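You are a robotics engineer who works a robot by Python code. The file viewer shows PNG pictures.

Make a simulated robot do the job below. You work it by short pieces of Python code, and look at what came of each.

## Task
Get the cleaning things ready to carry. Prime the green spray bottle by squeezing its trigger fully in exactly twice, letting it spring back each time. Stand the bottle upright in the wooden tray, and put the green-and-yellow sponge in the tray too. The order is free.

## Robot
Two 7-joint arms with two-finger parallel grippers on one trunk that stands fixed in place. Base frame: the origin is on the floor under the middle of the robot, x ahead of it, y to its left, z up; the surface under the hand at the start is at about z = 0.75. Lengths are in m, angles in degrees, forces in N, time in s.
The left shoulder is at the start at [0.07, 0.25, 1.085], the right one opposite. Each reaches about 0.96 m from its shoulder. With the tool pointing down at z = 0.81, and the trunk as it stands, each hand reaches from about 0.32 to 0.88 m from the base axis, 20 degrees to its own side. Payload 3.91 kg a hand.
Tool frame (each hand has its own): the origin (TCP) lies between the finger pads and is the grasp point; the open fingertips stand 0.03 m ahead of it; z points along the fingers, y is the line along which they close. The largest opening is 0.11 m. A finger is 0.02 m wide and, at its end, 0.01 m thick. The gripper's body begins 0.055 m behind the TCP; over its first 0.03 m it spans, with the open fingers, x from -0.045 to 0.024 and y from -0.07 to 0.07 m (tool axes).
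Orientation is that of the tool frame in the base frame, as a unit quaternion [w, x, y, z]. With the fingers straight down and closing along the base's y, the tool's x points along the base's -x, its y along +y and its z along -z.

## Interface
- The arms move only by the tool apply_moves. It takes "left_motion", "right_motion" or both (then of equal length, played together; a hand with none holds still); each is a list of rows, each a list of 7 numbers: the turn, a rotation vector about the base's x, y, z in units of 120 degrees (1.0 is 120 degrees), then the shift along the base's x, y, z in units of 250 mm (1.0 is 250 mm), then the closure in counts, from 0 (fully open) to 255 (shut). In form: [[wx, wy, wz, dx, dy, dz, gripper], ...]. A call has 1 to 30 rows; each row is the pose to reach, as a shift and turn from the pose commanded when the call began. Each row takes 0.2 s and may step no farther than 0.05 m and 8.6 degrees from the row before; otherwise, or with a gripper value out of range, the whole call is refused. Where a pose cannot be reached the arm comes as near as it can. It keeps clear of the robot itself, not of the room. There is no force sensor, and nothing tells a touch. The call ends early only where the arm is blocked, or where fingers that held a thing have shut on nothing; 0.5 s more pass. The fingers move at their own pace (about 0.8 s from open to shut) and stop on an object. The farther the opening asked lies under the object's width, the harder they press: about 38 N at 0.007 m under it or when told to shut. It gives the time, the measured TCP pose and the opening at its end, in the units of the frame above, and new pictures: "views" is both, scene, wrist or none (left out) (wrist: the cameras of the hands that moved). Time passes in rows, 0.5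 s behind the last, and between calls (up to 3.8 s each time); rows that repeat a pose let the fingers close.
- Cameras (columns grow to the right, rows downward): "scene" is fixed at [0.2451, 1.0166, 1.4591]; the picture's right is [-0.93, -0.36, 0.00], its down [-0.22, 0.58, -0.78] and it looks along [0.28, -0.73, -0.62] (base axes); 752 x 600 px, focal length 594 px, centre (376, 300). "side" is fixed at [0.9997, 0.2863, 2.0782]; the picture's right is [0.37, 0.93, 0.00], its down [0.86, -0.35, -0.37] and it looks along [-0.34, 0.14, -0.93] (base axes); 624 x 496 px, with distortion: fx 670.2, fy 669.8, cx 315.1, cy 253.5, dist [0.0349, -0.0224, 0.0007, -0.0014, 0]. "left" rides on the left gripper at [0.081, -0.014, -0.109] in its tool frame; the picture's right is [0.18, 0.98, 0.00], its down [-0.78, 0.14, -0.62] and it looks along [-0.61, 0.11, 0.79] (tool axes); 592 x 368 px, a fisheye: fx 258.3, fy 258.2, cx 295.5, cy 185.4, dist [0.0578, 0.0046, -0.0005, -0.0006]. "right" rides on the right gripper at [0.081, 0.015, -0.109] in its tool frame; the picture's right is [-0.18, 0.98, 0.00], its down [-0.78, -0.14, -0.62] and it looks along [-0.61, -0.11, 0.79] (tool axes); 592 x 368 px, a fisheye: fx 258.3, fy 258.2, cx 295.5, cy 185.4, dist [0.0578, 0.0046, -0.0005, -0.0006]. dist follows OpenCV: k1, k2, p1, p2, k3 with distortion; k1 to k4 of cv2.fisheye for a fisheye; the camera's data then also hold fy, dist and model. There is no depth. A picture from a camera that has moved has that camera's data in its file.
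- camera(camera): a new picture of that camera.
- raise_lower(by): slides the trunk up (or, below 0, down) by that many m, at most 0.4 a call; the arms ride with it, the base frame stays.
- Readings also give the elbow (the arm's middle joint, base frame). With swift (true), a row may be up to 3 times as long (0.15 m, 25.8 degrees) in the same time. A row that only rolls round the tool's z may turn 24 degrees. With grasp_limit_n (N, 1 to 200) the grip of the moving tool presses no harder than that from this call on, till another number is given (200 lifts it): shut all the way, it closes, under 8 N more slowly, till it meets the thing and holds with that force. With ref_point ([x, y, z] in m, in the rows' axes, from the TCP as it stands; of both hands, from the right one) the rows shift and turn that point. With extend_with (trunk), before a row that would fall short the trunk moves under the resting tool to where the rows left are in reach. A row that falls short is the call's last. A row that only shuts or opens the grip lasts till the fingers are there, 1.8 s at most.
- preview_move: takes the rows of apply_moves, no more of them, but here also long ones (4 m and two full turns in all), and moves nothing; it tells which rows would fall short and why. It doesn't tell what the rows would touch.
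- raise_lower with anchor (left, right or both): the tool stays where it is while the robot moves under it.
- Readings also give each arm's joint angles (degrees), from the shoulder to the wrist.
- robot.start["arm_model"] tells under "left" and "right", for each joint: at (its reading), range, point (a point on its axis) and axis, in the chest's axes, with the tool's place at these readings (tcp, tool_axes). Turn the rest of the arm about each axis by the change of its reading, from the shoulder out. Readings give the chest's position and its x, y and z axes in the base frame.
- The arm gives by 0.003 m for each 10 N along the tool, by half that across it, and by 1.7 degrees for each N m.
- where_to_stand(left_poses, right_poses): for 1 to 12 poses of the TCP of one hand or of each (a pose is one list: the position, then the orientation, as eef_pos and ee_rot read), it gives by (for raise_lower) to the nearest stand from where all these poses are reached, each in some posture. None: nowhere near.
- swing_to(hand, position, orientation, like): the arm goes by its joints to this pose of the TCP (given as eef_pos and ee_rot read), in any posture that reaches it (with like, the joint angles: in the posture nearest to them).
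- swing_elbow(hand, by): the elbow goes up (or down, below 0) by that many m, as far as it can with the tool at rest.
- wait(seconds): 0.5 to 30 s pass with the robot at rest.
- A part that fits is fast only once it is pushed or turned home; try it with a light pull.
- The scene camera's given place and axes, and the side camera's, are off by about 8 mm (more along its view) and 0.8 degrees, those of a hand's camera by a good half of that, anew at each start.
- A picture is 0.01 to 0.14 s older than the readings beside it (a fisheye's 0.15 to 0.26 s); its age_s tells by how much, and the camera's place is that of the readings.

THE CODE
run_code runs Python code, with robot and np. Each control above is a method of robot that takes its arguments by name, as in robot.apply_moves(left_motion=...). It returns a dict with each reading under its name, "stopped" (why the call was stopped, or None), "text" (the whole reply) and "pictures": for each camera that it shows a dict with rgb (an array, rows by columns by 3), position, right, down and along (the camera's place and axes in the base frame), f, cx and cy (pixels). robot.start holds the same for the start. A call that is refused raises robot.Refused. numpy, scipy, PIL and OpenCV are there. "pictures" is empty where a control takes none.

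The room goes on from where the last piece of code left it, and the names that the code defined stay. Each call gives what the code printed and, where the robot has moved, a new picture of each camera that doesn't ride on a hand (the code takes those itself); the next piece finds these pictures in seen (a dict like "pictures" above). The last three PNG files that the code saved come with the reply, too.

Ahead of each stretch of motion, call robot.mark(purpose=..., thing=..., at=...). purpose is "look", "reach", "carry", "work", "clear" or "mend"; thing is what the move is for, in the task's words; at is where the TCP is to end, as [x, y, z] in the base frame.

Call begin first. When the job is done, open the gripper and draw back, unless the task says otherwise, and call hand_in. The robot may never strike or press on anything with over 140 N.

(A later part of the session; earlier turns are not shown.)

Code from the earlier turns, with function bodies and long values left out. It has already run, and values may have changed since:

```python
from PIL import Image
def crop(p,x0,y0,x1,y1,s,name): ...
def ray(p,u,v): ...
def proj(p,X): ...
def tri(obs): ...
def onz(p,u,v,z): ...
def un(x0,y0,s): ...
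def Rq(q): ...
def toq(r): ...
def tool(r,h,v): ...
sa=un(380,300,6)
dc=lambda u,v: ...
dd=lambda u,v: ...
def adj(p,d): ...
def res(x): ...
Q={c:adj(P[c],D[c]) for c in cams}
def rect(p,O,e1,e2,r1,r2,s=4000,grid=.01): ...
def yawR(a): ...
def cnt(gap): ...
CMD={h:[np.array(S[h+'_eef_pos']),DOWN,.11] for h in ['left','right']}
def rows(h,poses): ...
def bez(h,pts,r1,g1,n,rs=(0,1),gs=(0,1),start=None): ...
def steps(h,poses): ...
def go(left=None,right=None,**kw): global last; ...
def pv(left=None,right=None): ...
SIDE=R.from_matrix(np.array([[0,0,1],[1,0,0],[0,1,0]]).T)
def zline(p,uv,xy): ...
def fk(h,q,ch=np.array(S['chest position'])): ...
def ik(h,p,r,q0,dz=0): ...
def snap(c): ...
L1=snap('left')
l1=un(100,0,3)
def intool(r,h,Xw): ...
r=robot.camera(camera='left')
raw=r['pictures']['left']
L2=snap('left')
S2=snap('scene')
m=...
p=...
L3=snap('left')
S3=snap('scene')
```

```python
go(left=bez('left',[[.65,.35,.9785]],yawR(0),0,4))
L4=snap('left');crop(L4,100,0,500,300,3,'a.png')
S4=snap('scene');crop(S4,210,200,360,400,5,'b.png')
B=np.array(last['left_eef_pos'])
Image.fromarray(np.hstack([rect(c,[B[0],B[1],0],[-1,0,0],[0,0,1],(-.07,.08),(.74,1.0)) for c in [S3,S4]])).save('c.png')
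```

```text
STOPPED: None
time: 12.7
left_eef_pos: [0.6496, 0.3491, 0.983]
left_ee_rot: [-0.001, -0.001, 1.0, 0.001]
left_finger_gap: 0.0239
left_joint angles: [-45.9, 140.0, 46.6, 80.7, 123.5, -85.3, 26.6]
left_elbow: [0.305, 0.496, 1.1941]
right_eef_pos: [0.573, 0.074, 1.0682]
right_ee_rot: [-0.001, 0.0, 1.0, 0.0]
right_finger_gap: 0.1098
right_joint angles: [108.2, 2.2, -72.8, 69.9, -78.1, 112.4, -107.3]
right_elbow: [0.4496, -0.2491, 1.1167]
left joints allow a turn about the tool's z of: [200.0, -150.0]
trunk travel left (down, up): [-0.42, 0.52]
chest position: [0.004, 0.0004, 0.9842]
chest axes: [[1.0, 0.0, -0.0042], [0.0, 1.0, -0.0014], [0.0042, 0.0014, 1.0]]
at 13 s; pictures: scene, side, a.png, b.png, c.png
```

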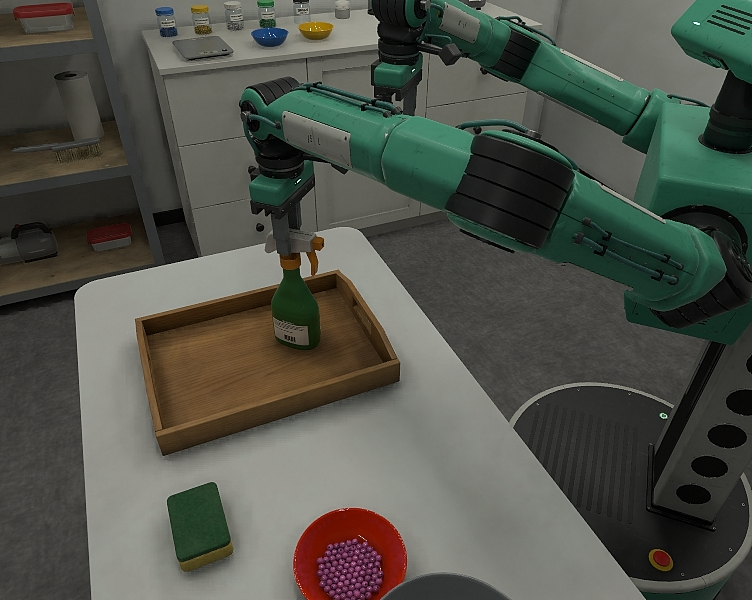

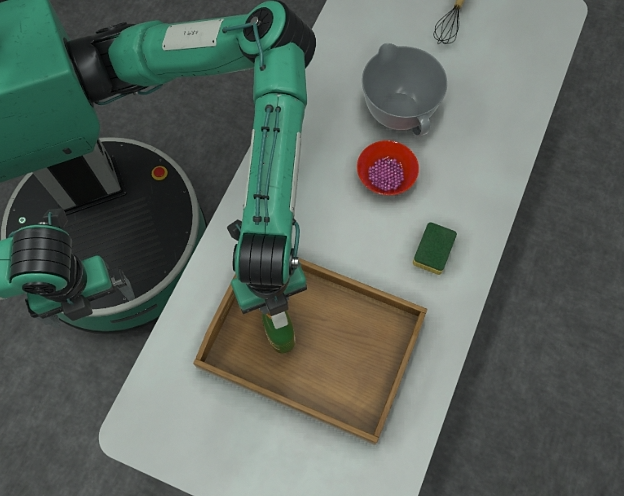

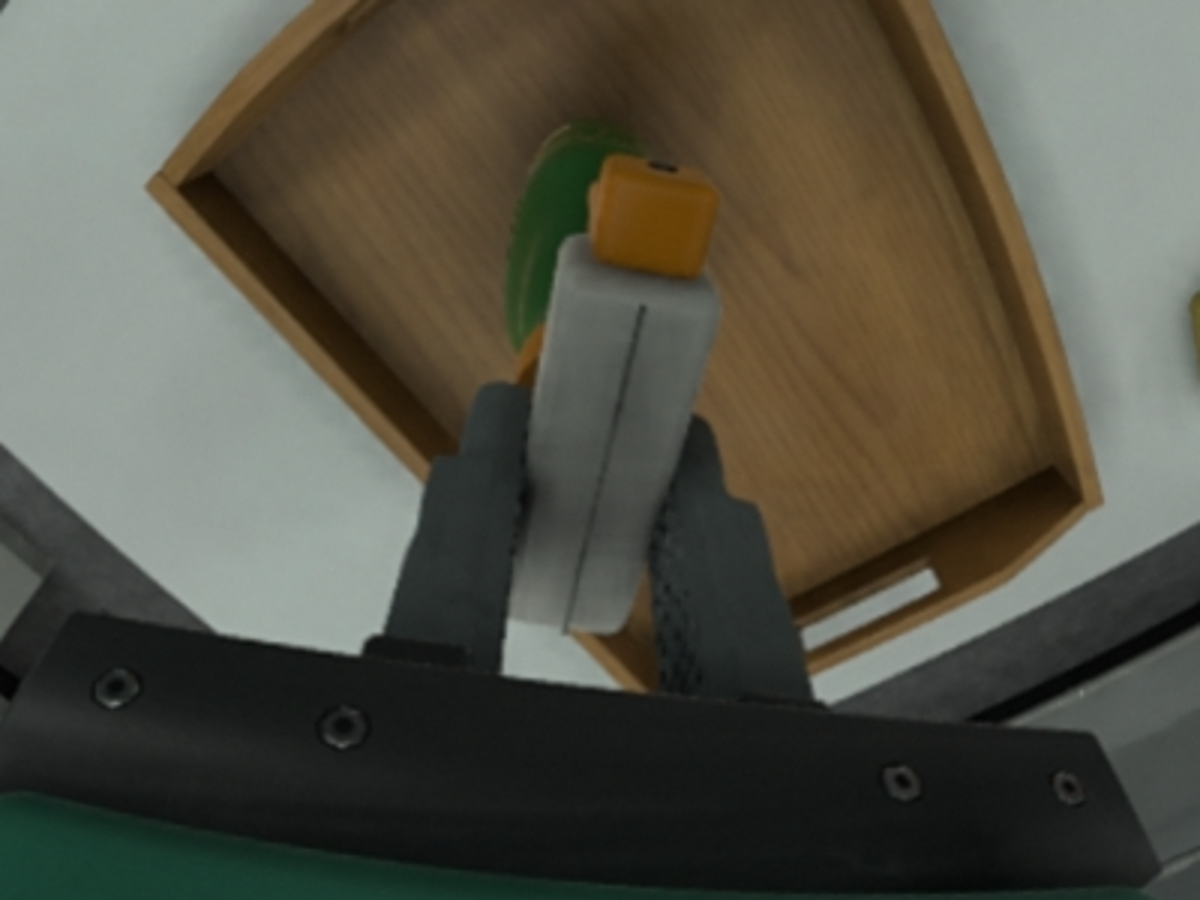

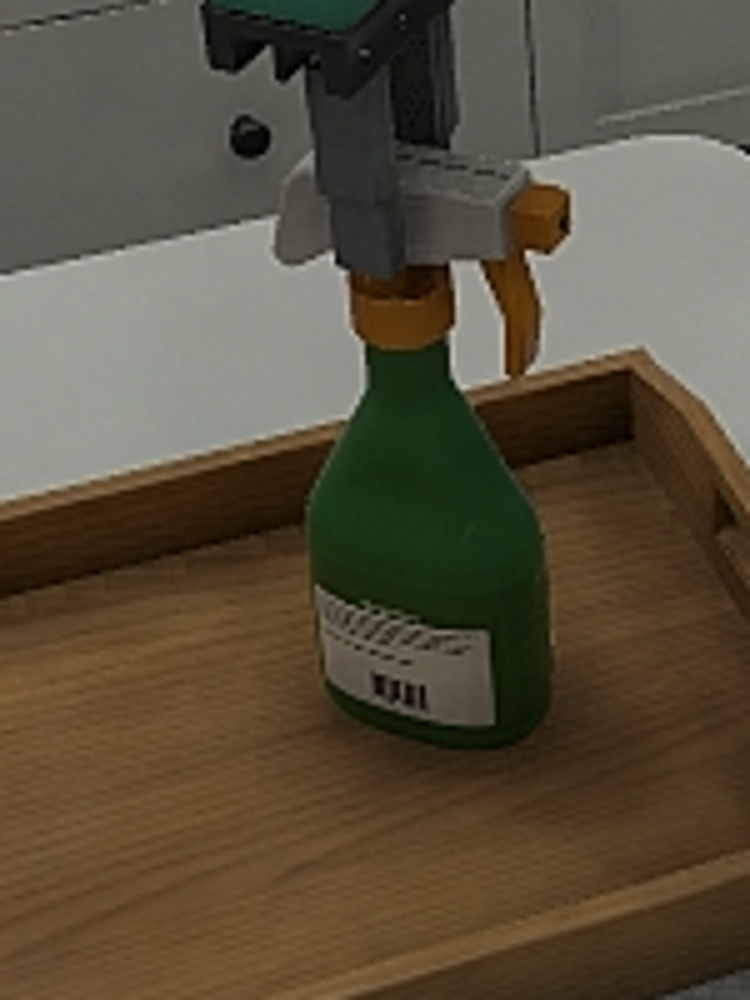

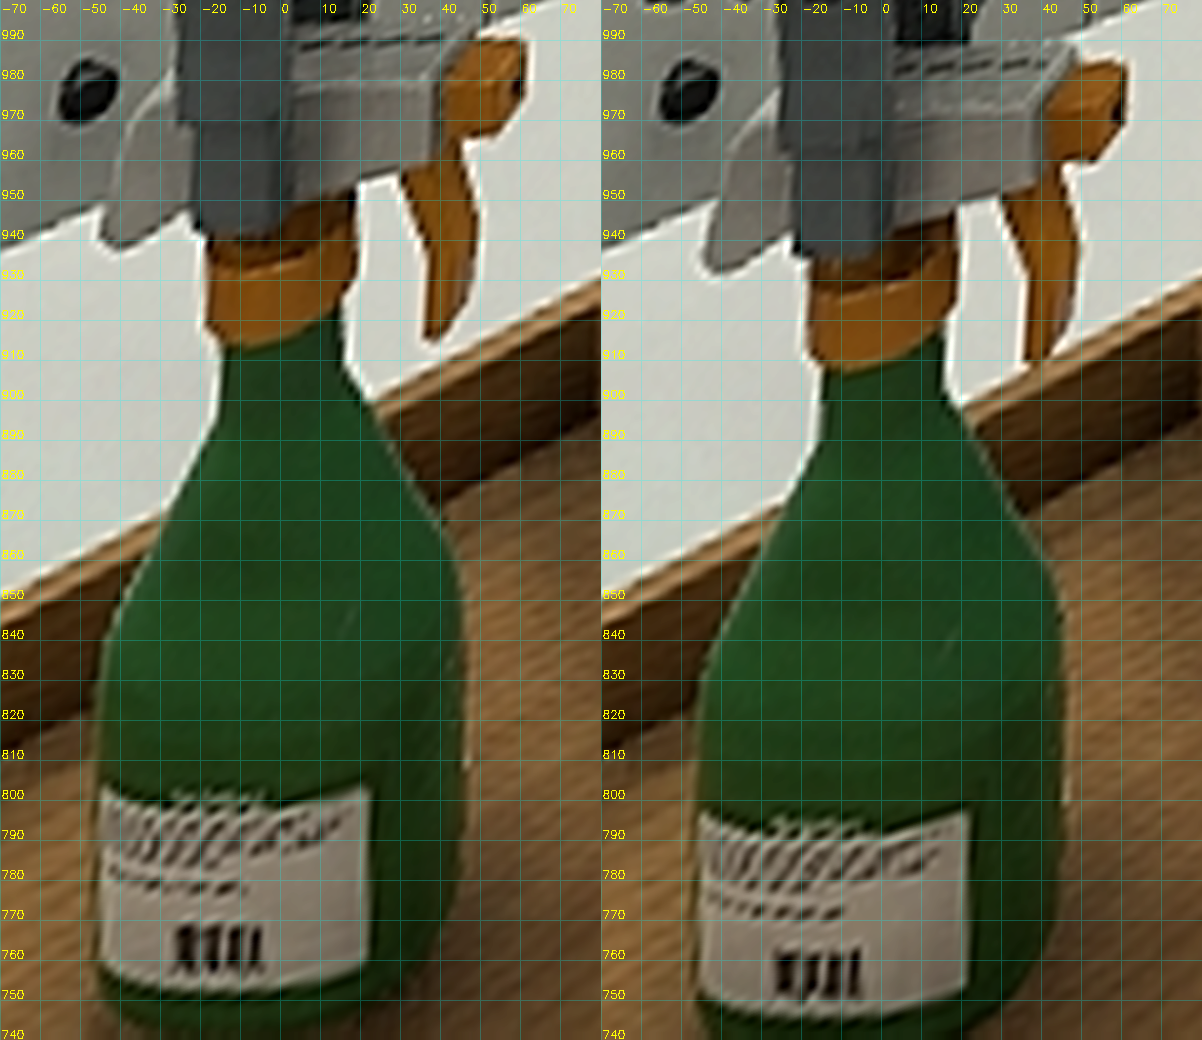

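```python
robot.mark(purpose='clear',thing='green spray bottle',at=[.65,.35,1.045])
p=CMD['left'][0]
go(left=[(p+[0,0,.002],yawR(0),.03),(p+[0,0,.003],yawR(0),.045),(p+[0,0,.007],yawR(0),.06),(p+[0,0,.022],yawR(0),.075),(p+[0,0,.045],yawR(0),.09),(p+[0,.005,.0665],yawR(0),.095)])
L5=snap('left');crop(L5,100,0,500,300,3,'a.png')
robot.mark(purpose='reach',thing='green-and-yellow sponge',at=[.601,.714,.786])
m=bez('left',[[.645,.45,1.07],[.601,.714,1.02],[.601,.714,.92],[.601,.714,.84]],yawR(-44.5),.095,16,rs=(.15,.9))
print(steps('left',m));pv(left=m+[([.601,.714,.785],yawR(-44.5),.095),([.65,.6,.88],yawR(-44.5),.095),([.74,.50,.795],yawR(-44.5),.095)])
go(left=m)
L6=snap('left');crop(L6,100,0,500,300,3,'b.png')
S6=snap('scene')
Image.fromarray(np.hstack([rect(c,[0,0,.780],[1,0,0],[0,1,0],(.53,.68),(.64,.79)) for c in [L6,Q['scene']]])).save('c.png')
```

```text
STOPPED: None
time: 14.4
left_eef_pos: [0.65, 0.3533, 1.0463]
left_ee_rot: [-0.003, 0.0, 1.0, -0.001]
left_finger_gap: 0.095
left_joint angles: [-42.7, 141.9, 47.9, 74.7, 126.2, -92.2, 23.8]
left_elbow: [0.2995, 0.4844, 1.2133]
right_eef_pos: [0.5733, 0.0741, 1.0682]
right_ee_rot: [-0.001, 0.0, 1.0, 0.0]
right_finger_gap: 0.1098
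right_joint angles: [108.2, 2.2, -72.8, 69.8, -78.1, 112.5, -107.3]
right_elbow: [0.4496, -0.2491, 1.1167]
left joints allow a turn about the tool's z of: [200.0, -150.0]
trunk travel left (down, up): [-0.42, 0.52]
chest position: [0.0041, 0.0004, 0.984]
chest axes: [[1.0, 0.0, -0.0044], [0.0, 1.0, -0.0014], [0.0044, 0.0014, 1.0]]
(np.float64(0.0503), np.float64(4.8))
every row is in reach
Traceback (most recent call last):
  File "code12", line 8, in <module>
    go(left=m)
    ~~^^^^^^^^
  File "code5", line 29, in go
    last=robot.apply_moves(**a,**kw)
Refused: row 7 steps farther than a row can; nothing moved
at 14 s; pictures: scene, side, a.png
```

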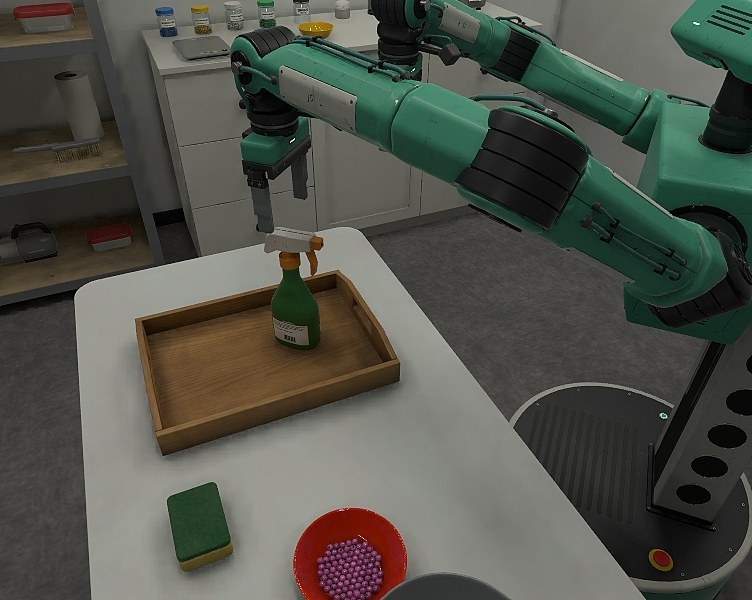

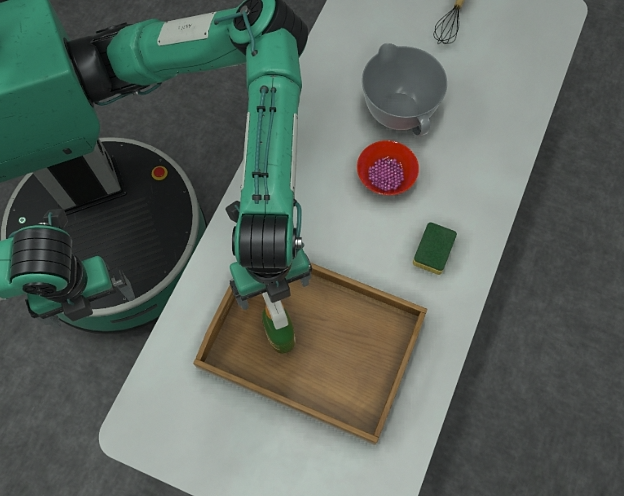

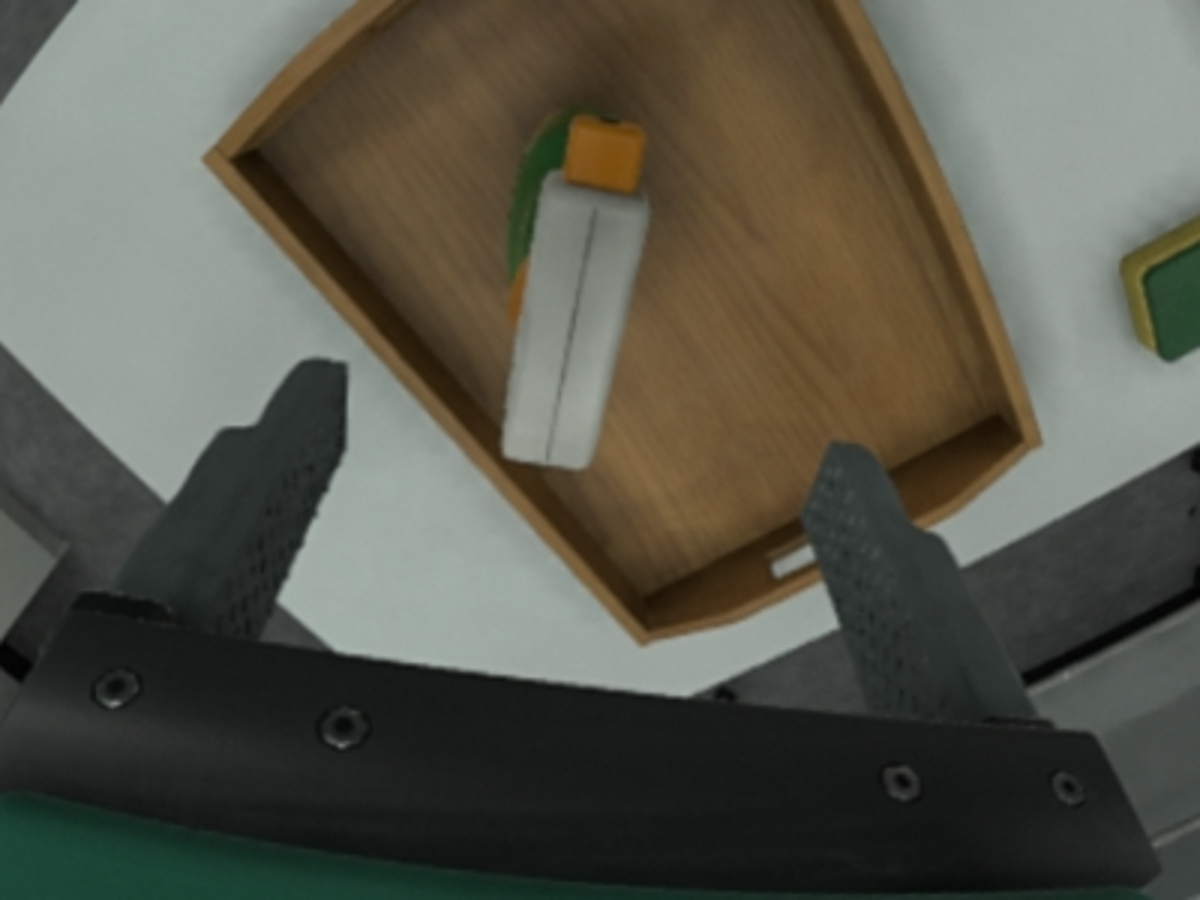

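```python
S5=snap('scene');D5=snap('side')
robot.mark(purpose='reach',thing='green-and-yellow sponge',at=[.601,.714,.786])
m=bez('left',[[.645,.45,1.07],[.601,.714,1.02],[.601,.714,.92],[.601,.714,.83]],yawR(-44.5),.095,18,rs=(.15,.9))
print(steps('left',m))
go(left=m)
L6=snap('left');crop(L6,100,0,500,300,3,'b.png')
Image.fromarray(np.hstack([rect(c,[0,0,.780],[1,0,0],[0,1,0],(.53,.68),(.64,.79)) for c in [L6,Q['scene']]])).save('c.png')
```

```text
(np.float64(0.0446), np.float64(4.3))
STOPPED: None
time: 18.3
left_eef_pos: [0.6001, 0.711, 0.8312]
left_ee_rot: [0.0, 0.376, 0.927, -0.001]
left_finger_gap: 0.095
left_joint angles: [-56.4, 118.8, 35.3, 55.9, 116.9, -79.3, -59.7]
left_elbow: [0.2497, 0.596, 1.0853]
right_eef_pos: [0.5731, 0.074, 1.0684]
right_ee_rot: [-0.001, -0.001, 1.0, 0.0]
right_finger_gap: 0.1098
right_joint angles: [108.1, 2.4, -72.8, 70.1, -78.2, 112.4, -107.3]
right_elbow: [0.4489, -0.2492, 1.1149]
left joints allow a turn about the tool's z of: [110.0, -250.0]
trunk travel left (down, up): [-0.42, 0.52]
chest position: [0.0053, 0.002, 0.9848]
chest axes: [[1.0, 0.0, -0.0041], [0.0, 1.0, -0.0023], [0.0041, 0.0023, 1.0]]
at 18 s; pictures: scene, side, b.png, c.png
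```

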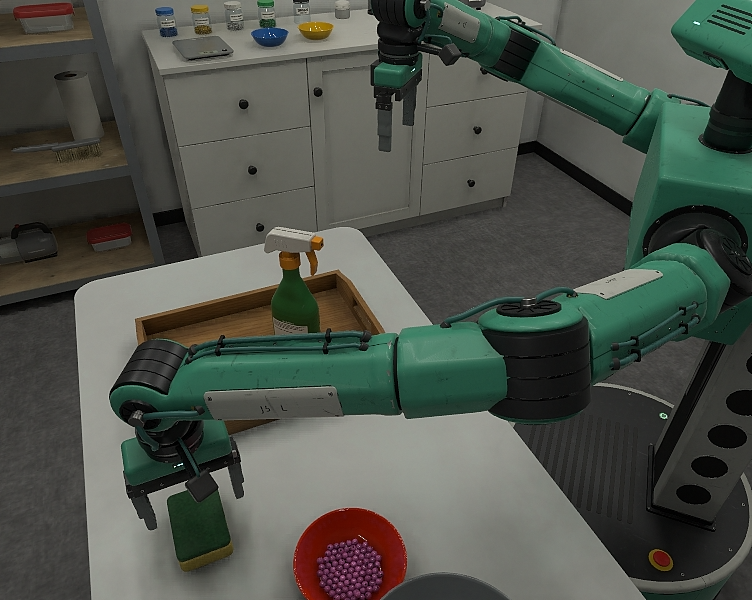

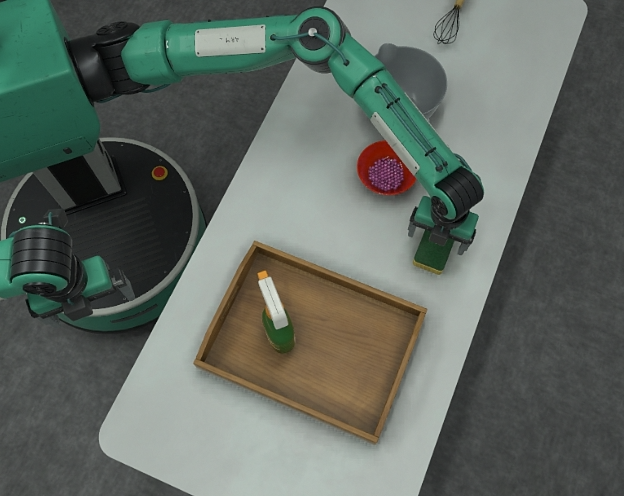

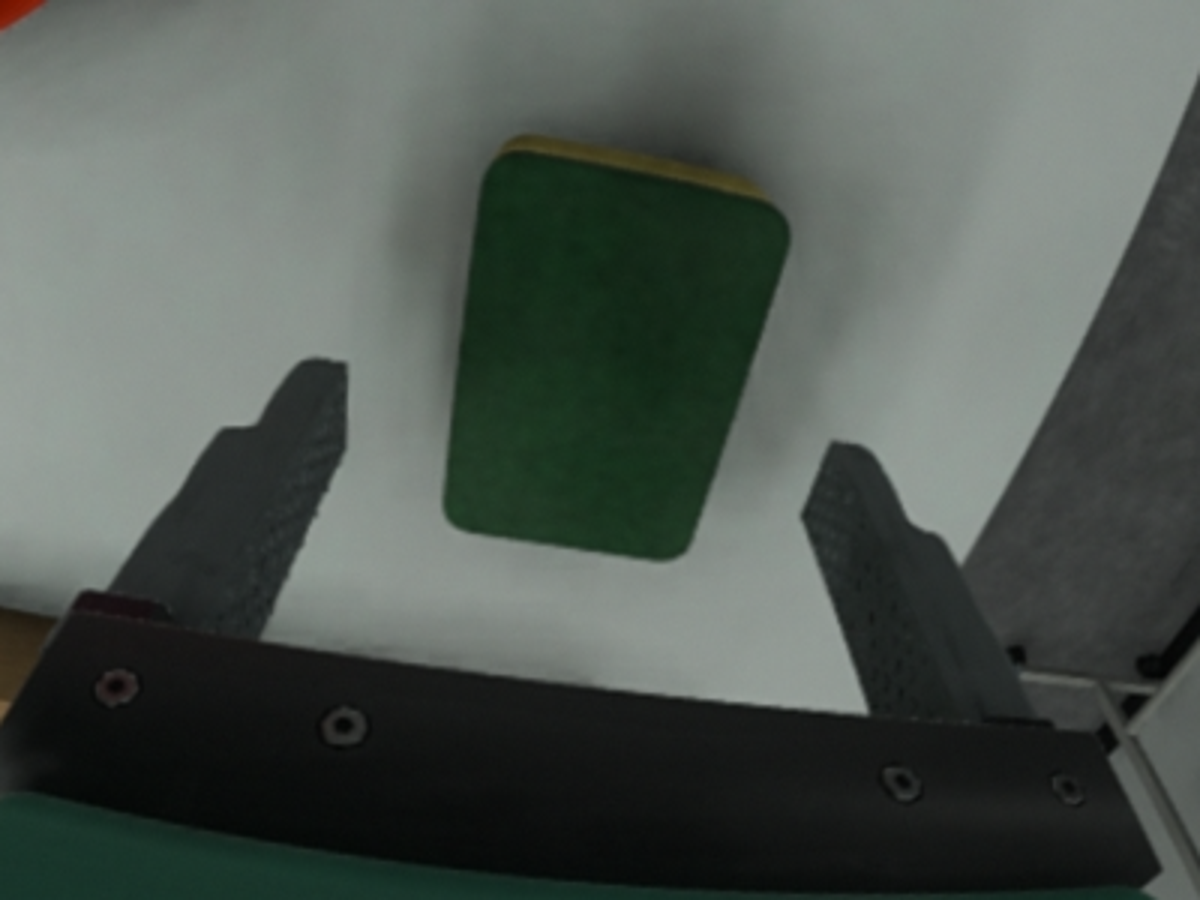

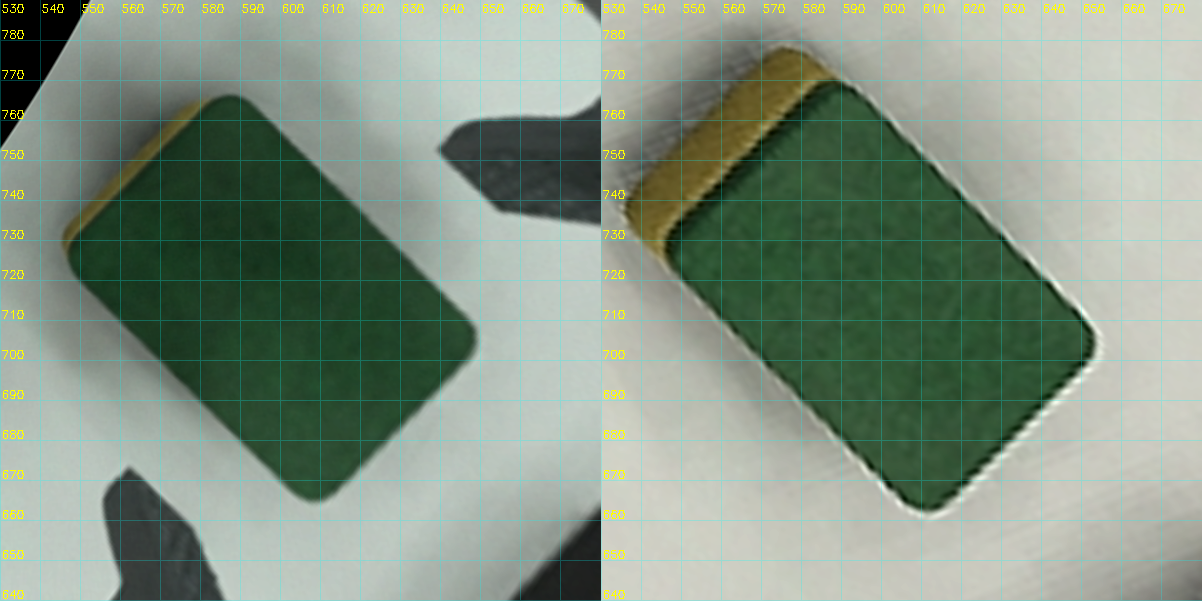

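```python
m=bez('left',[[.5995,.7175,.81],[.5995,.7175,.786]],yawR(-44.5),.088,5)
m+=[(m[-1][0],m[-1][1],0)]
go(left=m,grasp_limit_n=15)
L7=snap('left');crop(L7,100,0,500,300,3,'b.png')
```

```text
STOPPED: None
time: 23.8
left_eef_pos: [0.5975, 0.7153, 0.7876]
left_ee_rot: [0.001, 0.376, 0.927, -0.002]
left_finger_gap: 0.0367
left_joint angles: [-60.4, 119.0, 33.5, 55.3, 119.6, -74.6, -61.0]
left_elbow: [0.2567, 0.5918, 1.0704]
right_eef_pos: [0.573, 0.0741, 1.0684]
right_ee_rot: [-0.001, -0.001, 1.0, 0.0]
right_finger_gap: 0.1098
right_joint angles: [108.2, 2.3, -72.8, 69.9, -78.1, 112.4, -107.3]
right_elbow: [0.4476, -0.2488, 1.1156]
left joints allow a turn about the tool's z of: [110.0, -250.0]
trunk travel left (down, up): [-0.42, 0.52]
chest position: [0.0041, 0.0031, 0.9846]
chest axes: [[1.0, 0.0, -0.004], [0.0, 1.0, -0.0023], [0.004, 0.0023, 1.0]]
at 24 s; pictures: scene, side, b.png
```

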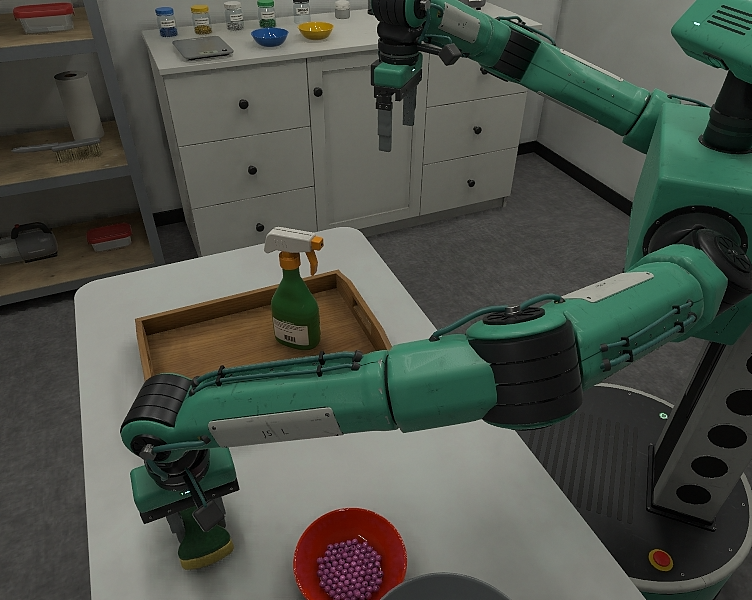

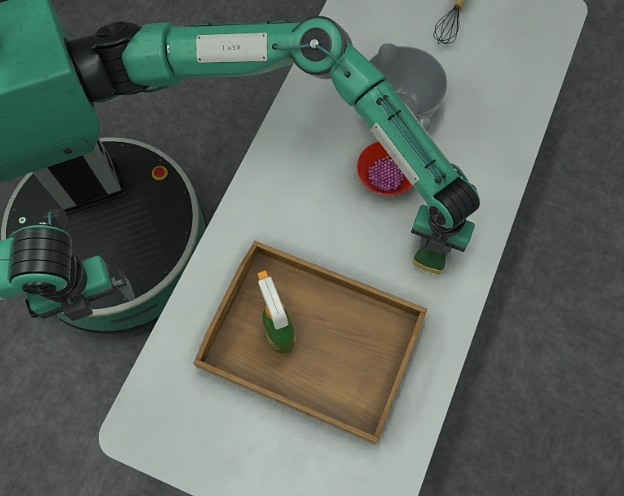

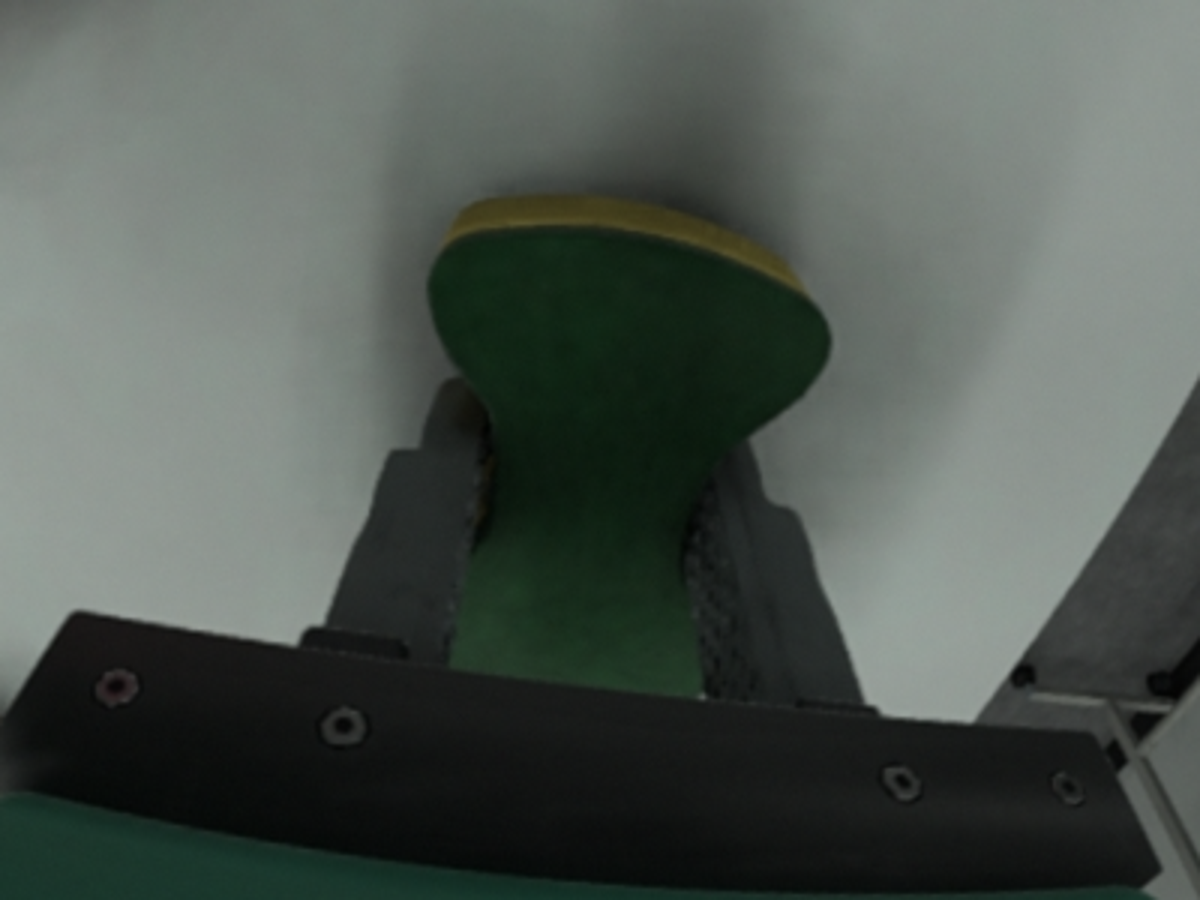

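```python
T=np.array([.742,.488,.7965])
robot.mark(purpose='carry',thing='green-and-yellow sponge',at=list(T))
p=CMD['left'][0]
m=bez('left',[p+[0,0,.06],p+[.01,-.02,.13],T+[-.01,.02,.11],T+[0,0,.04],T],yawR(-44.5),0,17)
print(steps('left',m))
for p,r_,g in m: print(p)
t=robot.preview_move(left_motion=rows('left',m))['text'];print(t)
if 'every row' in t: go(left=m)
L8=snap('left');crop(L8,100,0,500,300,3,'b.png')
S8=snap('scene');crop(S8,120,260,340,460,5,'a.png')
```

```text
(np.float64(0.0392), np.float64(0.0))
[0.5995 0.7174 0.792 ]
[0.5999 0.7167 0.8024]
[0.6014 0.7141 0.8165]
[0.6052 0.7079 0.833 ]
[0.6125 0.6959 0.8499]
[0.6244 0.6768 0.865 ]
[0.6407 0.6507 0.8761]
[0.6603 0.6194 0.8815]
[0.6812 0.5861 0.8806]
[0.7008 0.5548 0.8736]
[0.7171 0.5287 0.8619]
[0.729  0.5096 0.8475]
[0.7363 0.4976 0.8325]
[0.7401 0.4914 0.8189]
[0.7416 0.4888 0.8081]
[0.742  0.4881 0.8006]
[0.742  0.488  0.7965]
every row is in reach
STOPPED: None
time: 27.6
left_eef_pos: [0.7412, 0.4852, 0.799]
left_ee_rot: [0.0, 0.376, 0.927, 0.0]
left_finger_gap: 0.0301
left_joint angles: [-65.6, 146.2, 28.4, 53.2, 137.2, -69.3, -45.3]
left_elbow: [0.3848, 0.4642, 1.1054]
right_eef_pos: [0.573, 0.074, 1.0684]
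right_ee_rot: [-0.001, 0.0, 1.0, 0.0]
right_finger_gap: 0.1098
right_joint angles: [108.2, 2.2, -72.8, 69.9, -78.1, 112.5, -107.2]
right_elbow: [0.4476, -0.2488, 1.1156]
left joints allow a turn about the tool's z of: [120.0, -210.0]
trunk travel left (down, up): [-0.42, 0.52]
chest position: [0.005, 0.001, 0.9832]
chest axes: [[1.0, 0.0, -0.0046], [0.0, 1.0, -0.0015], [0.0046, 0.0015, 1.0]]
at 28 s; pictures: scene, side, b.png, a.png
```

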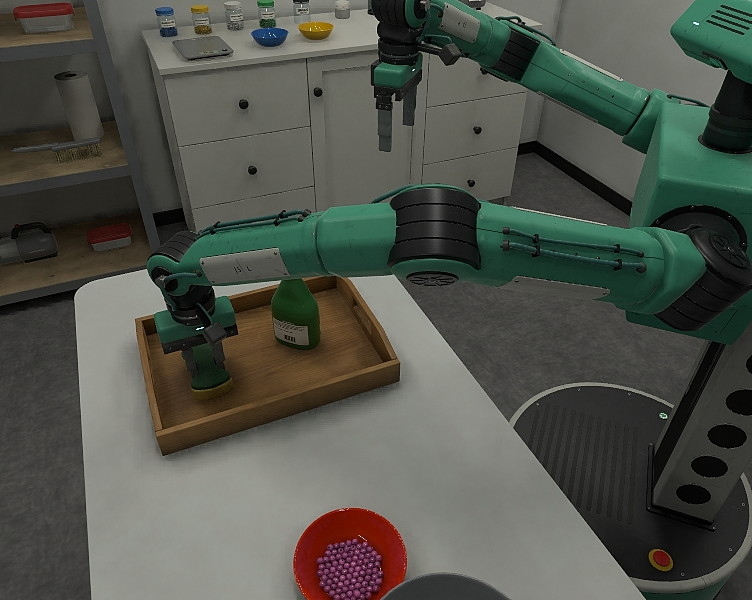

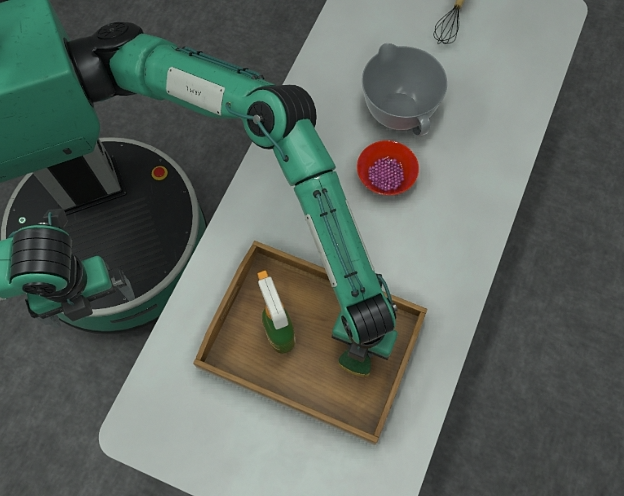

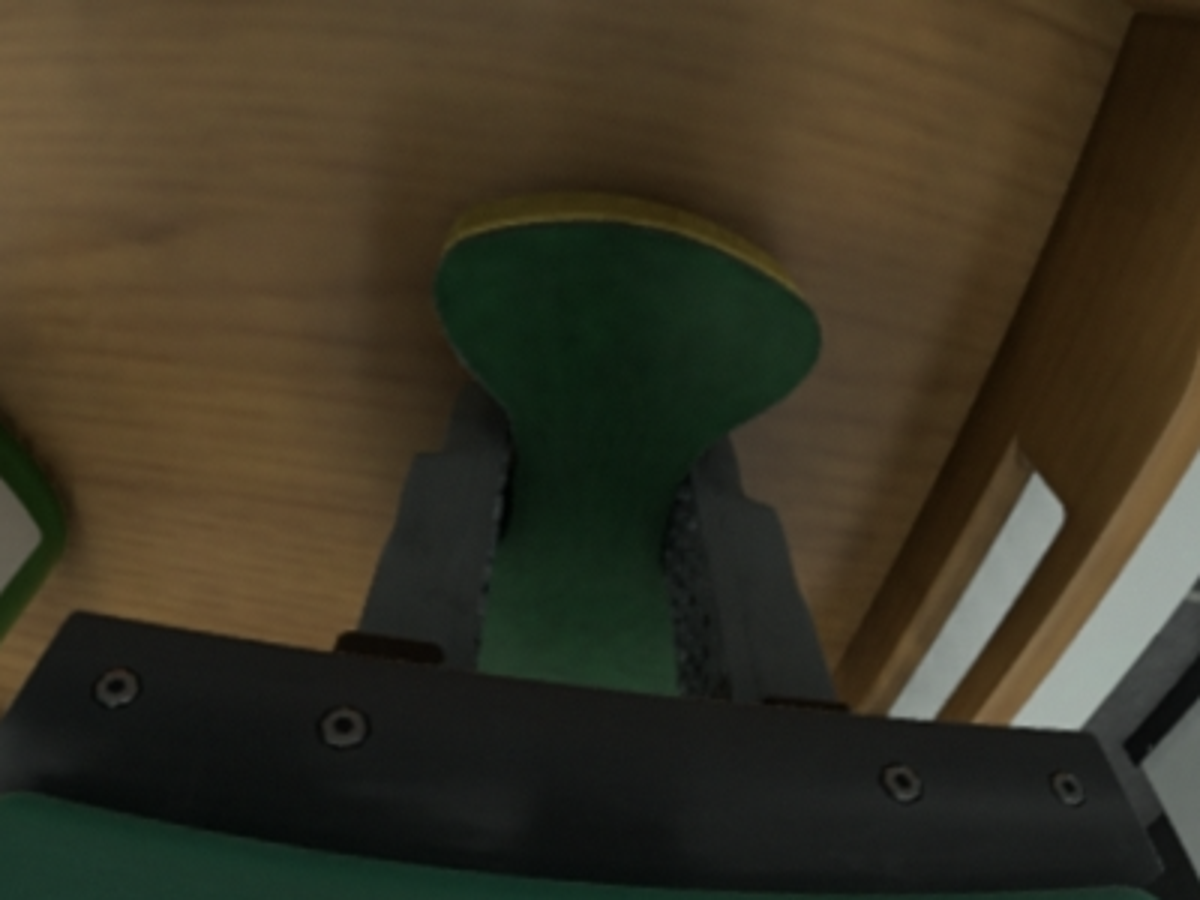

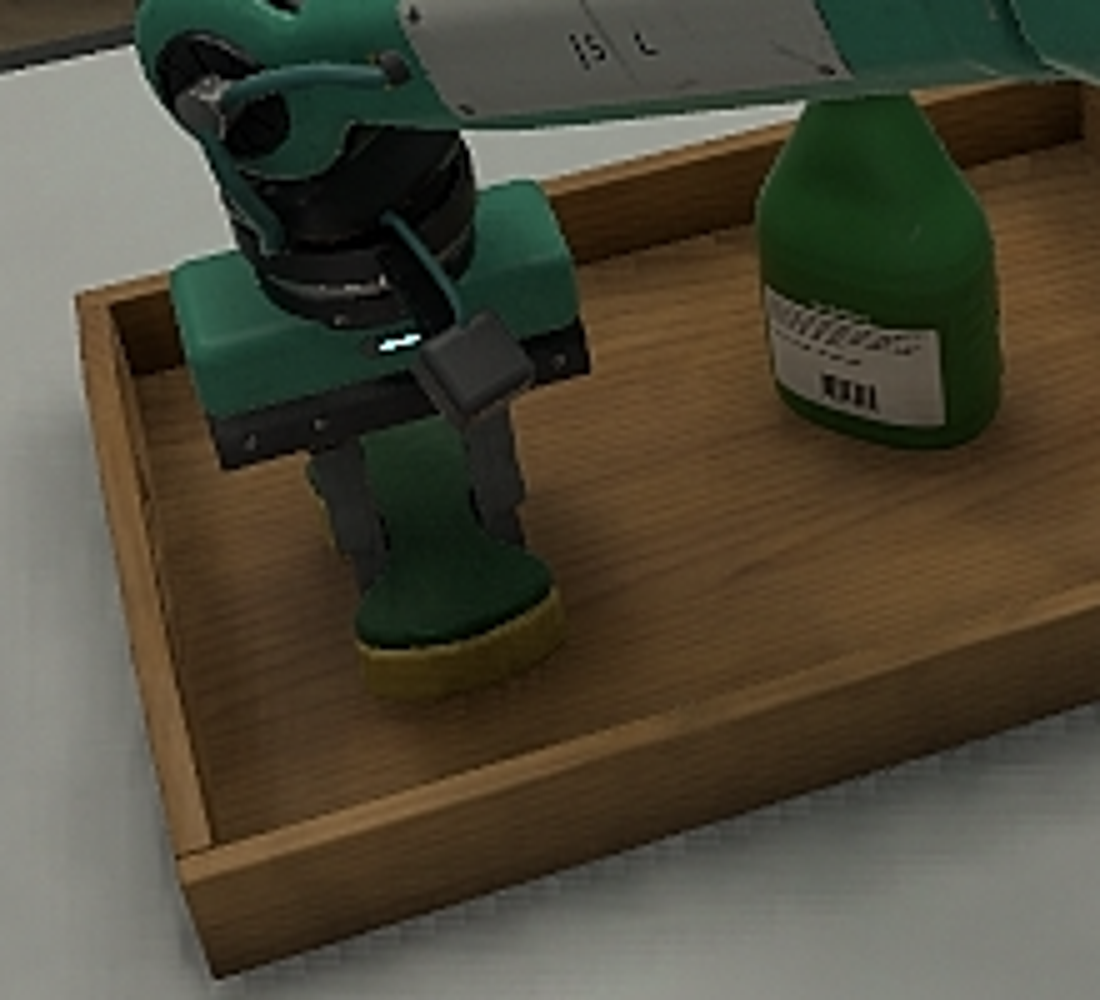

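```python
E=np.array([.68,.53,1.02])
robot.mark(purpose='clear',thing='green-and-yellow sponge',at=list(E))
p,r0,_=CMD['left']
m=[(p,r0,.085)]
m+=bez('left',[p+[0,0,.08],p+[-.01,.01,.16],E],r0,.085,10,start=(p,r0,.085))
print(steps('left',m))
t=robot.preview_move(left_motion=rows('left',m))['text'];print(t)
if 'every row' in t: go(left=m)
mr=bez('right',[[.60,.14,1.02],[.634,.20,.916],[.634,.275,.916]],SIDE,.092,21,rs=(0,.92),gs=(.4,.7))
print(steps('right',mr));pv(right=mr+[([.634,.342,.916],SIDE,.092),([.645,.342,.916],SIDE,.092)])
print([onz(Q['side'],*uv,.75) for uv in [(100,430),(200,240),(110,457)]])
for n,uv,z in [('lf',(596,208),.9847),('lb',(547,464),.9806)]: print(n,onz(L5,*l1(*uv),z))
```

```text
(np.float64(0.0329), np.float64(0.0))
every row is in reach
STOPPED: None
time: 31.2
left_eef_pos: [0.6791, 0.5276, 1.0199]
left_ee_rot: [-0.001, 0.378, 0.926, -0.003]
left_finger_gap: 0.0846
left_joint angles: [-46.2, 139.2, 35.5, 54.5, 128.1, -92.3, -45.6]
left_elbow: [0.3053, 0.4984, 1.1859]
right_eef_pos: [0.5732, 0.0741, 1.0682]
right_ee_rot: [-0.001, -0.001, 1.0, 0.0]
right_finger_gap: 0.1098
right_joint angles: [108.1, 2.3, -72.8, 69.9, -78.1, 112.4, -107.3]
right_elbow: [0.4476, -0.2488, 1.1156]
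left joints allow a turn about the tool's z of: [130.0, -220.0]
trunk travel left (down, up): [-0.42, 0.52]
chest position: [0.0049, 0.0012, 0.9837]
chest axes: [[1.0, 0.0, -0.0044], [0.0, 1.0, -0.0018], [0.0044, 0.0018, 1.0]]
(np.float64(0.019), np.float64(8.1))
every row is in reach
[array([ 0.6945, -0.0366,  0.75  ]), array([0.3914, 0.2641, 0.75  ]), array([ 0.7498, -0.0321,  0.75  ])]
lf [0.6111 0.347  0.9847]
lb [0.6773 0.3472 0.9806]
at 31 s; pictures: scene, side
```

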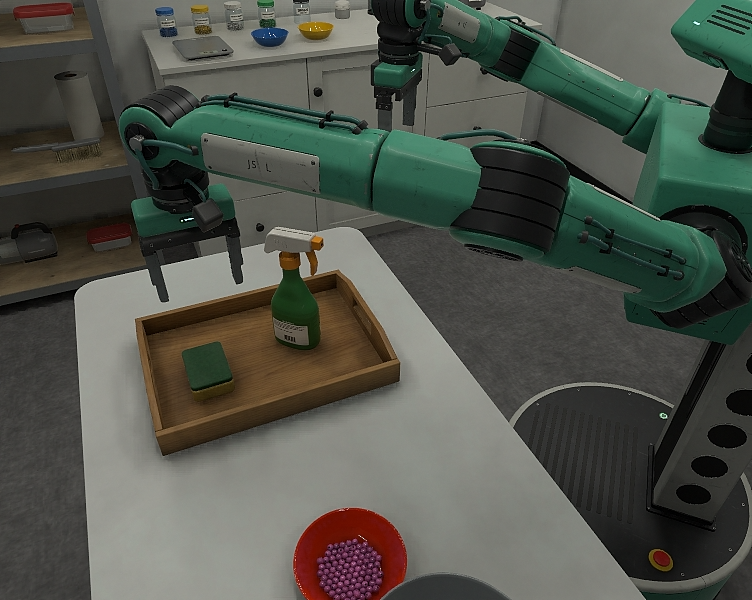

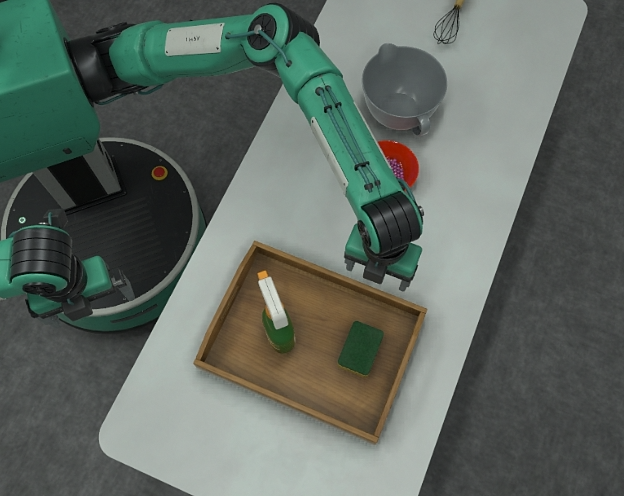

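```python
robot.mark(purpose='reach',thing='trigger of the green spray bottle',at=[.636,.342,.916])
mr=bez('right',[[.60,.14,1.02],[.636,.20,.916],[.636,.28,.916]],SIDE,.088,21,rs=(0,.92),gs=(.4,.7))
go(right=mr,grasp_limit_n=200)
r1=last
R1=snap('right');crop(R1,100,0,500,300,3,'a.png')
S9=snap('scene');crop(S9,230,180,360,310,8,'b.png')
Image.fromarray(np.hstack([rect(c,[0,.348,0],[1,0,0],[0,0,1],(.575,.725),(.84,1.0)) for c in [R1,S9]])).save('c.png')
```

```text
STOPPED: None
time: 36.3
left_eef_pos: [0.679, 0.5273, 1.0199]
left_ee_rot: [-0.002, 0.378, 0.926, -0.003]
left_finger_gap: 0.0846
left_joint angles: [-46.2, 139.2, 35.5, 54.5, 128.1, -92.3, -45.6]
left_elbow: [0.3053, 0.4984, 1.1859]
right_eef_pos: [0.6347, 0.2765, 0.916]
right_ee_rot: [-0.5, 0.499, 0.501, 0.499]
right_finger_gap: 0.0877
right_joint angles: [69.8, -0.3, -68.3, 69.2, -48.5, 29.6, -66.1]
right_elbow: [0.4481, -0.2319, 0.8552]
right joints allow a turn about the tool's z of: [310.0, -110.0]
trunk travel left (down, up): [-0.42, 0.52]
chest position: [0.0048, 0.0029, 0.9849]
chest axes: [[1.0, 0.0, -0.0044], [0.0, 1.0, -0.0019], [0.0044, 0.0019, 1.0]]
at 36 s; pictures: scene, side, a.png, b.png, c.png
```

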